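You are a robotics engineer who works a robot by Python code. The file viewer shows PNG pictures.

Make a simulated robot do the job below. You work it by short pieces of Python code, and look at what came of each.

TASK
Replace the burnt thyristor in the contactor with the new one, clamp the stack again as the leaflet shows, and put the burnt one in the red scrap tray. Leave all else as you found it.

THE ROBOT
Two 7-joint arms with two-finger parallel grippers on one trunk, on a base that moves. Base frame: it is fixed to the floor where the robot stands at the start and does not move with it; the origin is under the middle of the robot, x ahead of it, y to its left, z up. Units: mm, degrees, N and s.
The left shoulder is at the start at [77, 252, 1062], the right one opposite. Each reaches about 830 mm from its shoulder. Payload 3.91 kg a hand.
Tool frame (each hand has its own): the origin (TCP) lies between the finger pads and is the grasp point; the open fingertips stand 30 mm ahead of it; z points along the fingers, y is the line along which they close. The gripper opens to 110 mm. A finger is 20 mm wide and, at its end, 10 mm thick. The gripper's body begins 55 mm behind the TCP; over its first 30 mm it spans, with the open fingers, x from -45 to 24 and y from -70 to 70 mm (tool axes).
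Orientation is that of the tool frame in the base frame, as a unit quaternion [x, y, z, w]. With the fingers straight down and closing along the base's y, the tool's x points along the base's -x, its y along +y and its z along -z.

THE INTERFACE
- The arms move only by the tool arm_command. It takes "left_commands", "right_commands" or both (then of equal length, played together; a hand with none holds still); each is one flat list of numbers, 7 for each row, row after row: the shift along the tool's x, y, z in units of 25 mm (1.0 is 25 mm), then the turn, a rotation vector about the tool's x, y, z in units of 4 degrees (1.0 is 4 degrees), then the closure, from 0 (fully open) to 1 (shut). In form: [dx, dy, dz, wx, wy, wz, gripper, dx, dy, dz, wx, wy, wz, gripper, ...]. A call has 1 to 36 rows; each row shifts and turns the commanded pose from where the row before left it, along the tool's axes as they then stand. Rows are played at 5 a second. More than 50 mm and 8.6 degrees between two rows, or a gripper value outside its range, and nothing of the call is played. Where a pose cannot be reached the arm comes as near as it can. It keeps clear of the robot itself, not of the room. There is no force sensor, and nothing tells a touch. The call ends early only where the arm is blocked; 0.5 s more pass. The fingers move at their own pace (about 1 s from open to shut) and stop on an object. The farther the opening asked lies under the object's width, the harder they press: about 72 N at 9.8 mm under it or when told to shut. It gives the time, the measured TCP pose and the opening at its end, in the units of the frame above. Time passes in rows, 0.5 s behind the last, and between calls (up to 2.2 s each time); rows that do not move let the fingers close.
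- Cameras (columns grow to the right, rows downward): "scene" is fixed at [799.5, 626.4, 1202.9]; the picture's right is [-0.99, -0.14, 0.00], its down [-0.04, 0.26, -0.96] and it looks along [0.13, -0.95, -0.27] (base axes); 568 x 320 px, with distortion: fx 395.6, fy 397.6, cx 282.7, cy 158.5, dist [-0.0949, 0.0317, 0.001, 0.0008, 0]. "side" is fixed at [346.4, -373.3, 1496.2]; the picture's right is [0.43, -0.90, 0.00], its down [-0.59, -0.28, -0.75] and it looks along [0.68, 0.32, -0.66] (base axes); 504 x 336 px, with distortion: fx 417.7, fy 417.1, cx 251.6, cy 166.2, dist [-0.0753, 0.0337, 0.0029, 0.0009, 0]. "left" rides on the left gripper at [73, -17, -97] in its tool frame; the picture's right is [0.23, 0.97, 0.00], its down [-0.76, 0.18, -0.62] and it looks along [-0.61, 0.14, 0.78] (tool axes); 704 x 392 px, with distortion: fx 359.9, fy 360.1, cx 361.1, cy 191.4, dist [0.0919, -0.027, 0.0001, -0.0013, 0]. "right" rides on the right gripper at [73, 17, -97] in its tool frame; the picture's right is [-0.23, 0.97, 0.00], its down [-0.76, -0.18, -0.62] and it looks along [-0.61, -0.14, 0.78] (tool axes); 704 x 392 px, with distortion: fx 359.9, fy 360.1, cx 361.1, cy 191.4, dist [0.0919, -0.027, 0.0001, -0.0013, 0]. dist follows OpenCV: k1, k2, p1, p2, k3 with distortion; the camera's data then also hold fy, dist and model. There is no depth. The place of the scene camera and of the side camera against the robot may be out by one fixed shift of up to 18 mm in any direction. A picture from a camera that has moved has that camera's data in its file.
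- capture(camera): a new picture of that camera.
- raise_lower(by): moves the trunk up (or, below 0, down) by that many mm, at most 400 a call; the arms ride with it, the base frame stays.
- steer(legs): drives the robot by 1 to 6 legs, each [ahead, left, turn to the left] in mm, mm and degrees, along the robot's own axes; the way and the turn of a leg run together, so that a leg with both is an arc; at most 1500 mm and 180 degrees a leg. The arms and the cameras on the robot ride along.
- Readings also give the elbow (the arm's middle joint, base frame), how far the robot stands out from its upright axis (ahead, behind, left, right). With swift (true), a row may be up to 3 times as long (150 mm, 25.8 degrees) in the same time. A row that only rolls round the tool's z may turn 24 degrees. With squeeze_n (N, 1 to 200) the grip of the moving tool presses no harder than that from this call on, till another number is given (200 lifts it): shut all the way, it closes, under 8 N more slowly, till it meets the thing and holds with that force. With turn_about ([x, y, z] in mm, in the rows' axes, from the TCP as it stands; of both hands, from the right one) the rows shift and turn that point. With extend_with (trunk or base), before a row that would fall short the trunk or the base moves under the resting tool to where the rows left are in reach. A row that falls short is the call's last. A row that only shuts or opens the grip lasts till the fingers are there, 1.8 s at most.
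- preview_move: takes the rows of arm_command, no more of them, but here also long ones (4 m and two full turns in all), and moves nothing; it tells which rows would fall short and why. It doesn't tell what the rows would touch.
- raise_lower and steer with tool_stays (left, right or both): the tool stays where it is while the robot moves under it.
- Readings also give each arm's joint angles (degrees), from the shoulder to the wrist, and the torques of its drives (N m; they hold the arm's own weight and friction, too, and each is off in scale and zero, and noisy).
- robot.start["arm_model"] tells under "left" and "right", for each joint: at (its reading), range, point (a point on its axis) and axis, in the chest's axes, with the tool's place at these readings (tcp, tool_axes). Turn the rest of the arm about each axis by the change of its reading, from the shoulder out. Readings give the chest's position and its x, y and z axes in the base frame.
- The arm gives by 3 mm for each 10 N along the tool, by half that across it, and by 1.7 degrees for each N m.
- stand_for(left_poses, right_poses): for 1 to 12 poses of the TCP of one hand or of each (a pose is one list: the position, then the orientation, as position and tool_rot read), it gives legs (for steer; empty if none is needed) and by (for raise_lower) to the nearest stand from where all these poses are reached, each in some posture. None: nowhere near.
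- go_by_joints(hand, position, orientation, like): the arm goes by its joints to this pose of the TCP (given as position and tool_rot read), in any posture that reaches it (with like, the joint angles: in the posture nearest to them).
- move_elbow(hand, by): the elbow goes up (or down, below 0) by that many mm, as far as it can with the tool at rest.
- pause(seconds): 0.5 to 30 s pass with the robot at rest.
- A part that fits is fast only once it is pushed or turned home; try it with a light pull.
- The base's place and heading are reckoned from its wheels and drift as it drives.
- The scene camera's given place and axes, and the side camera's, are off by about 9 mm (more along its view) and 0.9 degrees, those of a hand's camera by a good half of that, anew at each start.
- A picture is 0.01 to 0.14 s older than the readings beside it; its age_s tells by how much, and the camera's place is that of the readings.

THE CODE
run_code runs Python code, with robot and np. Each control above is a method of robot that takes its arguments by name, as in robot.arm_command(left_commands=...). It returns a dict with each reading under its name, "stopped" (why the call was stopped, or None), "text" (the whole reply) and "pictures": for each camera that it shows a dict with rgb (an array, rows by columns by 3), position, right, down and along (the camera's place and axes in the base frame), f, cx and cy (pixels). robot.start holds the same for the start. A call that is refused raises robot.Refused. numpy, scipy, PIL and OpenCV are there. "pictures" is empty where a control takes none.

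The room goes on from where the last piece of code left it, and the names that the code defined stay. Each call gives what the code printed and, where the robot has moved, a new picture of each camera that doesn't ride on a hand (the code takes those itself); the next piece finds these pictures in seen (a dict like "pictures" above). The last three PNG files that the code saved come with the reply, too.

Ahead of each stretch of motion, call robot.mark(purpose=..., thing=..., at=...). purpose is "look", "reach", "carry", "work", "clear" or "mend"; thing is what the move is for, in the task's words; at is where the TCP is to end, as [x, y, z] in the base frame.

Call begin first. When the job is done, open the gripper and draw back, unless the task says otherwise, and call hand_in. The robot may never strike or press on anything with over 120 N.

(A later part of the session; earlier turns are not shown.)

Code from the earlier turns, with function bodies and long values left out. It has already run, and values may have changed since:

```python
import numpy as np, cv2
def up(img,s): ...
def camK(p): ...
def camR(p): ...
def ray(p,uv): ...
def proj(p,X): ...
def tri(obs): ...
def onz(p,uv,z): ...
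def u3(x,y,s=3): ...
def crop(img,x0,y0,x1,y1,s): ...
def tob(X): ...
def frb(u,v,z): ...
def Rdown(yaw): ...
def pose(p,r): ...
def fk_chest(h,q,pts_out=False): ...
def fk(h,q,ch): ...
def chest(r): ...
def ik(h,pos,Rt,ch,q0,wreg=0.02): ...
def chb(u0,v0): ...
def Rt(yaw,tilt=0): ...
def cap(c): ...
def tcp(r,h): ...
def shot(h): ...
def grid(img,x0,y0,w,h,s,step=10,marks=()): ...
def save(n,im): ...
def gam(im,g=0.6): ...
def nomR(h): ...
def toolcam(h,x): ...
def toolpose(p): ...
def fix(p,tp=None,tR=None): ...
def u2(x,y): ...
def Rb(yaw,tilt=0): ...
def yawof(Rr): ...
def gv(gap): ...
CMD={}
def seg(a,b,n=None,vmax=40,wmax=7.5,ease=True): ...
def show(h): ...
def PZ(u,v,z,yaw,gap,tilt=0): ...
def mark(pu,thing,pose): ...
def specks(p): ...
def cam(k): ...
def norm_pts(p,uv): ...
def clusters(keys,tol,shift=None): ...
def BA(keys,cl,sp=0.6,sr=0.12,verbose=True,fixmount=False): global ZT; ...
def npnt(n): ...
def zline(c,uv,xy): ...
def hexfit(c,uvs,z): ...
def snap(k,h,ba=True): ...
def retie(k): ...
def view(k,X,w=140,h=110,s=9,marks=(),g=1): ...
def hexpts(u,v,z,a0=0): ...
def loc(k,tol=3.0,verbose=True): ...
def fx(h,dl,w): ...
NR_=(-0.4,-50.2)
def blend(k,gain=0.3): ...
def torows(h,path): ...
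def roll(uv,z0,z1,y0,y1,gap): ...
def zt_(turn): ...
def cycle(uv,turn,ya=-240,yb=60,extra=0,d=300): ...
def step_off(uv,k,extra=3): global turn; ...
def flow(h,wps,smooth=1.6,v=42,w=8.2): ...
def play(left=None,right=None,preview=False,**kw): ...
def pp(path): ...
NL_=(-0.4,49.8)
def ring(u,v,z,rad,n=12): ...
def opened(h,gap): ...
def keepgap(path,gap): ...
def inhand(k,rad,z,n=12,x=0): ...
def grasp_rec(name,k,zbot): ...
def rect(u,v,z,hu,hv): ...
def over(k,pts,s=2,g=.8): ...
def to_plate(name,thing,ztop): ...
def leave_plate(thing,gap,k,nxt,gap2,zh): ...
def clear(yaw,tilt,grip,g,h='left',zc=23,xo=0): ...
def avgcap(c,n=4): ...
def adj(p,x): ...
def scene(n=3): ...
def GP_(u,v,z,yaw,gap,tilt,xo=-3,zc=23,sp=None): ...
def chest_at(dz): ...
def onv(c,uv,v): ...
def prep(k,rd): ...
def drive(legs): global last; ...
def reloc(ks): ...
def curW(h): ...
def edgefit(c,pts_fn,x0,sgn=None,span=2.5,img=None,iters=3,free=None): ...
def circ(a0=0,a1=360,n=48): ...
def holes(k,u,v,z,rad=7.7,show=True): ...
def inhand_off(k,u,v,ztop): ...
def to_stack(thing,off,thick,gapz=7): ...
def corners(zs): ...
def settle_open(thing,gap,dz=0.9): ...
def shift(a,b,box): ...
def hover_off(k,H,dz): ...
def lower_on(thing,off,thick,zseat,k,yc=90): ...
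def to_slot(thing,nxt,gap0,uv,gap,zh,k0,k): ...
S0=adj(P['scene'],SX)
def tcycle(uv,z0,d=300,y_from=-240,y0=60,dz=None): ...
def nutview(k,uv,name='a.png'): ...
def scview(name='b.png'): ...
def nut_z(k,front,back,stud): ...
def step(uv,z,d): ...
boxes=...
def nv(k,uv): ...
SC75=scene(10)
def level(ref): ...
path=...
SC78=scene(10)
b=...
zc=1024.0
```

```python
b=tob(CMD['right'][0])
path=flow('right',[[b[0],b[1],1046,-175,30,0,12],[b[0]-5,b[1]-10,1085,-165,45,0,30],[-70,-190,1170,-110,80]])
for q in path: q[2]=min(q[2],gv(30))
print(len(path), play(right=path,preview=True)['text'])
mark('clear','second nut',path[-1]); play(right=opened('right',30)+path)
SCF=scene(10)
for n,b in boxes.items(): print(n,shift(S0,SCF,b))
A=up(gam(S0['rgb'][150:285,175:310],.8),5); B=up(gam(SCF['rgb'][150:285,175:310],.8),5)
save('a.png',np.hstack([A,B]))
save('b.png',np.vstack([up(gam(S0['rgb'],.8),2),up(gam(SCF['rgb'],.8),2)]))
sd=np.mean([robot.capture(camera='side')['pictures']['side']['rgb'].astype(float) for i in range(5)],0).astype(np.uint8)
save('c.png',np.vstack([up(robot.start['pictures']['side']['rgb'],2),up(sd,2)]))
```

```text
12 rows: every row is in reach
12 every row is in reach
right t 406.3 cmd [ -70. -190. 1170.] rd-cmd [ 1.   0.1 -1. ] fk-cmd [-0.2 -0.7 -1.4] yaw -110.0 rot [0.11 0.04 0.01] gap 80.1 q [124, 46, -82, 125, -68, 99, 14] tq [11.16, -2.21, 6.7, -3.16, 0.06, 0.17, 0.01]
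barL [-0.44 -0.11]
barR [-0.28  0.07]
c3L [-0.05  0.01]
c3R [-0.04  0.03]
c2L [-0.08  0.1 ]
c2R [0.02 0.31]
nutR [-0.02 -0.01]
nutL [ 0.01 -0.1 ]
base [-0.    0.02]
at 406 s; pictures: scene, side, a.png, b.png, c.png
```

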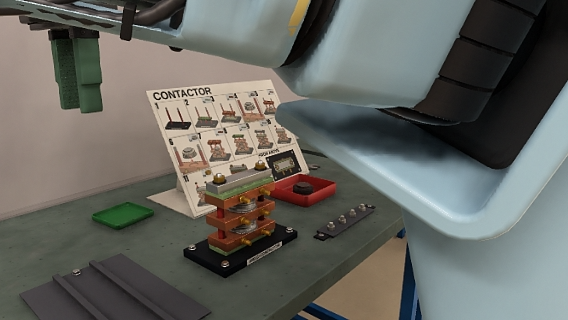

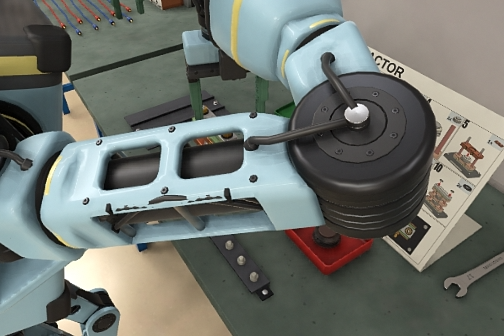

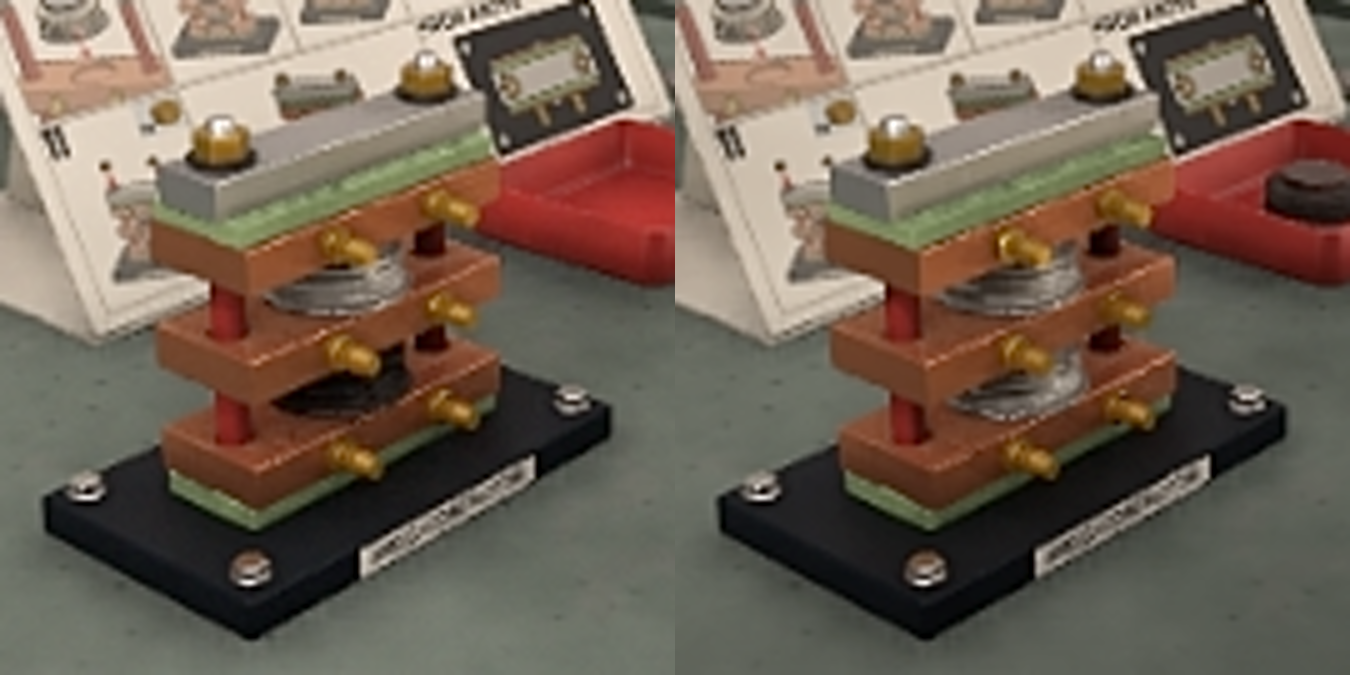

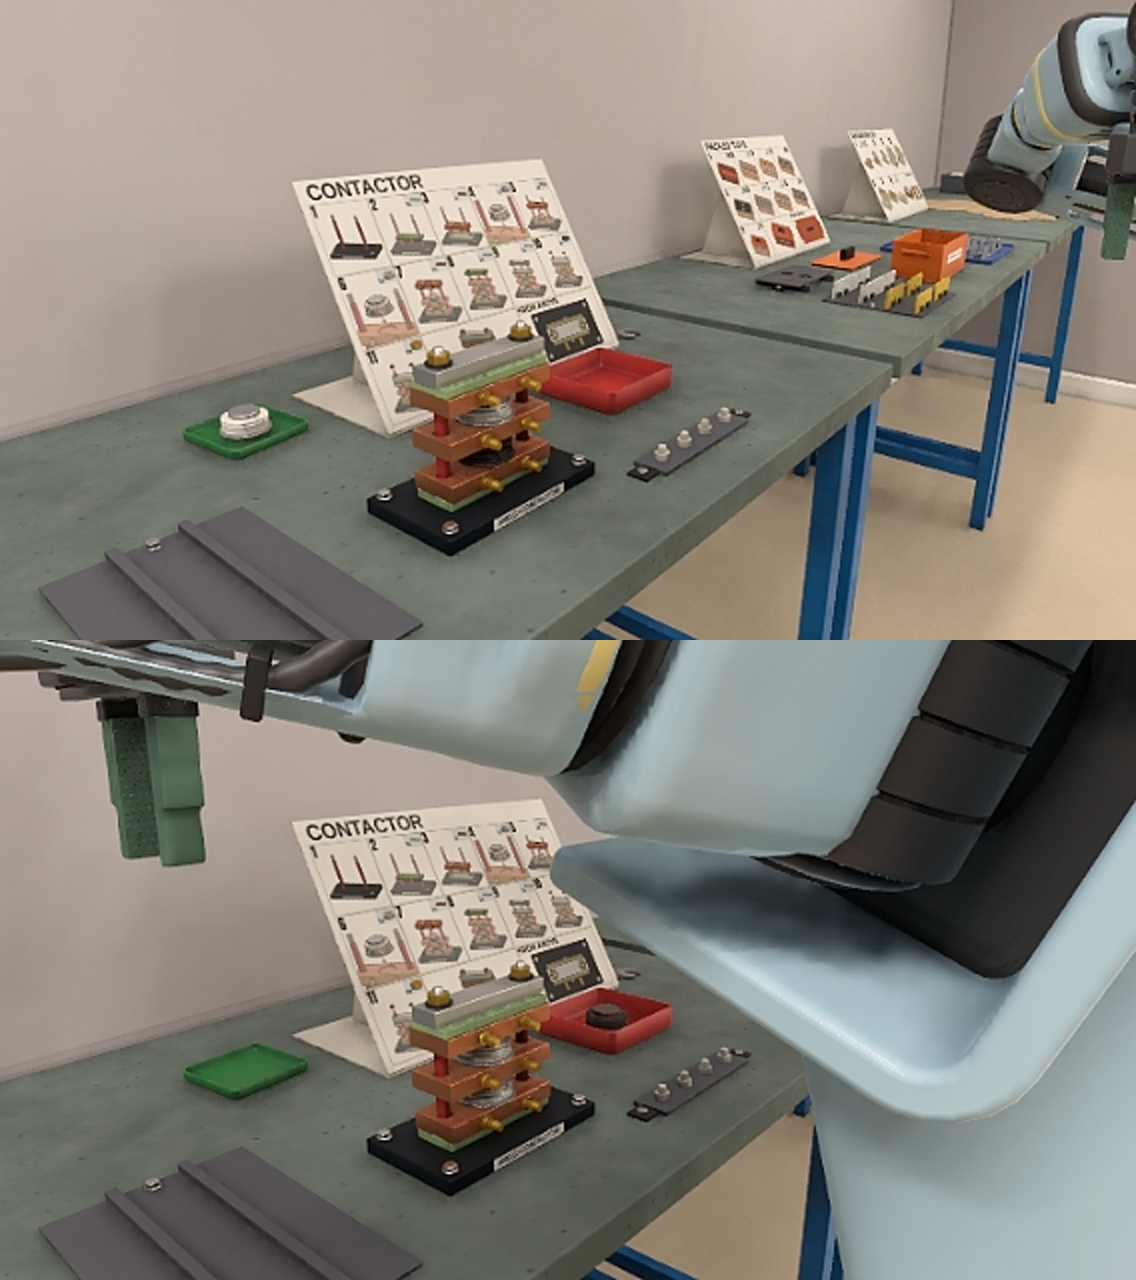

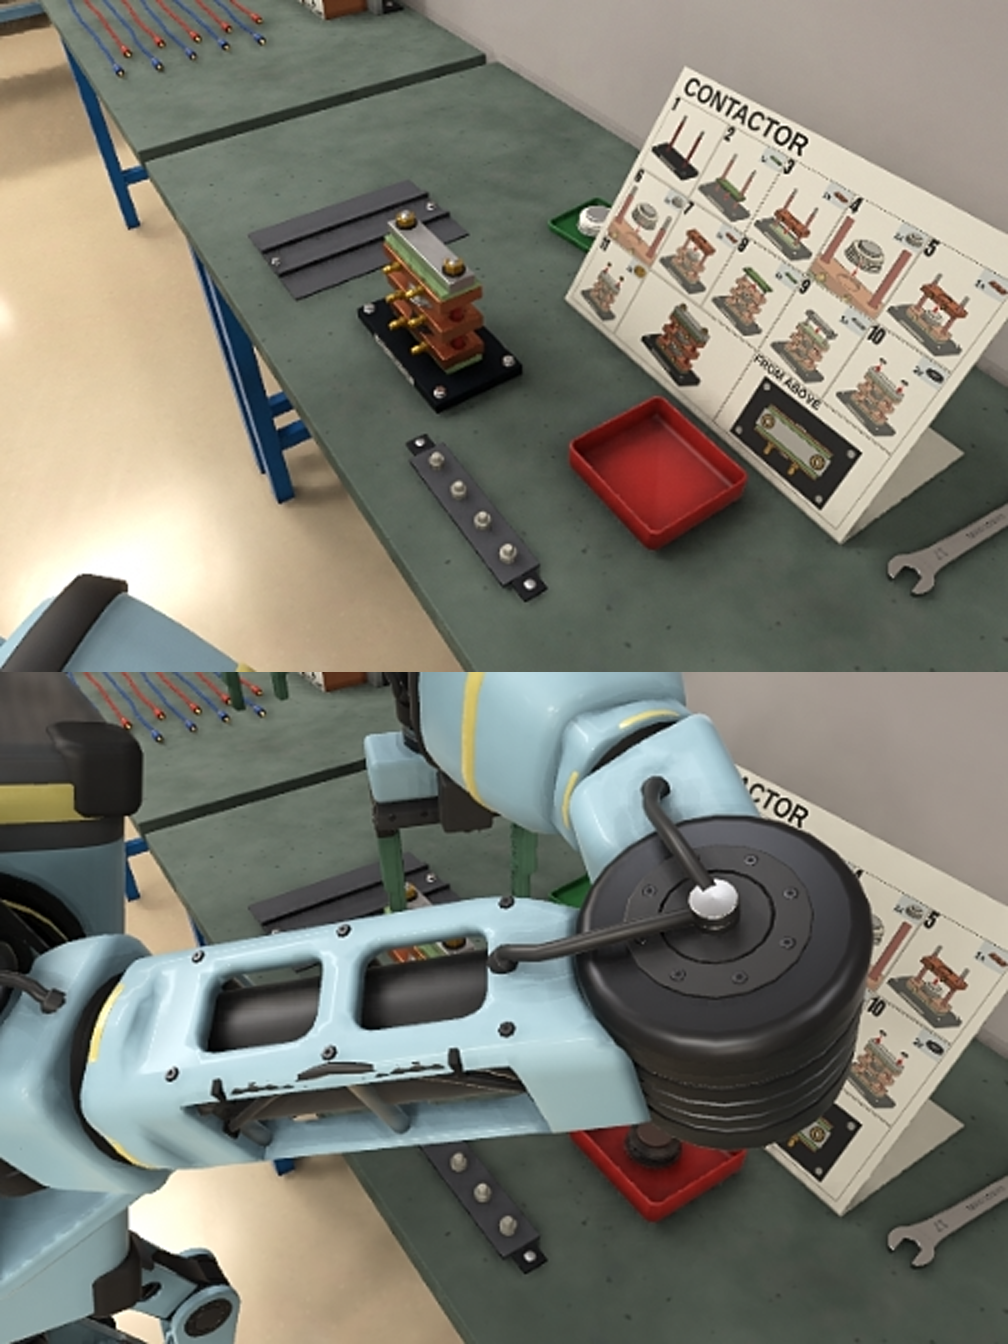

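Request:
hand_in()

```text
Handed in.
```

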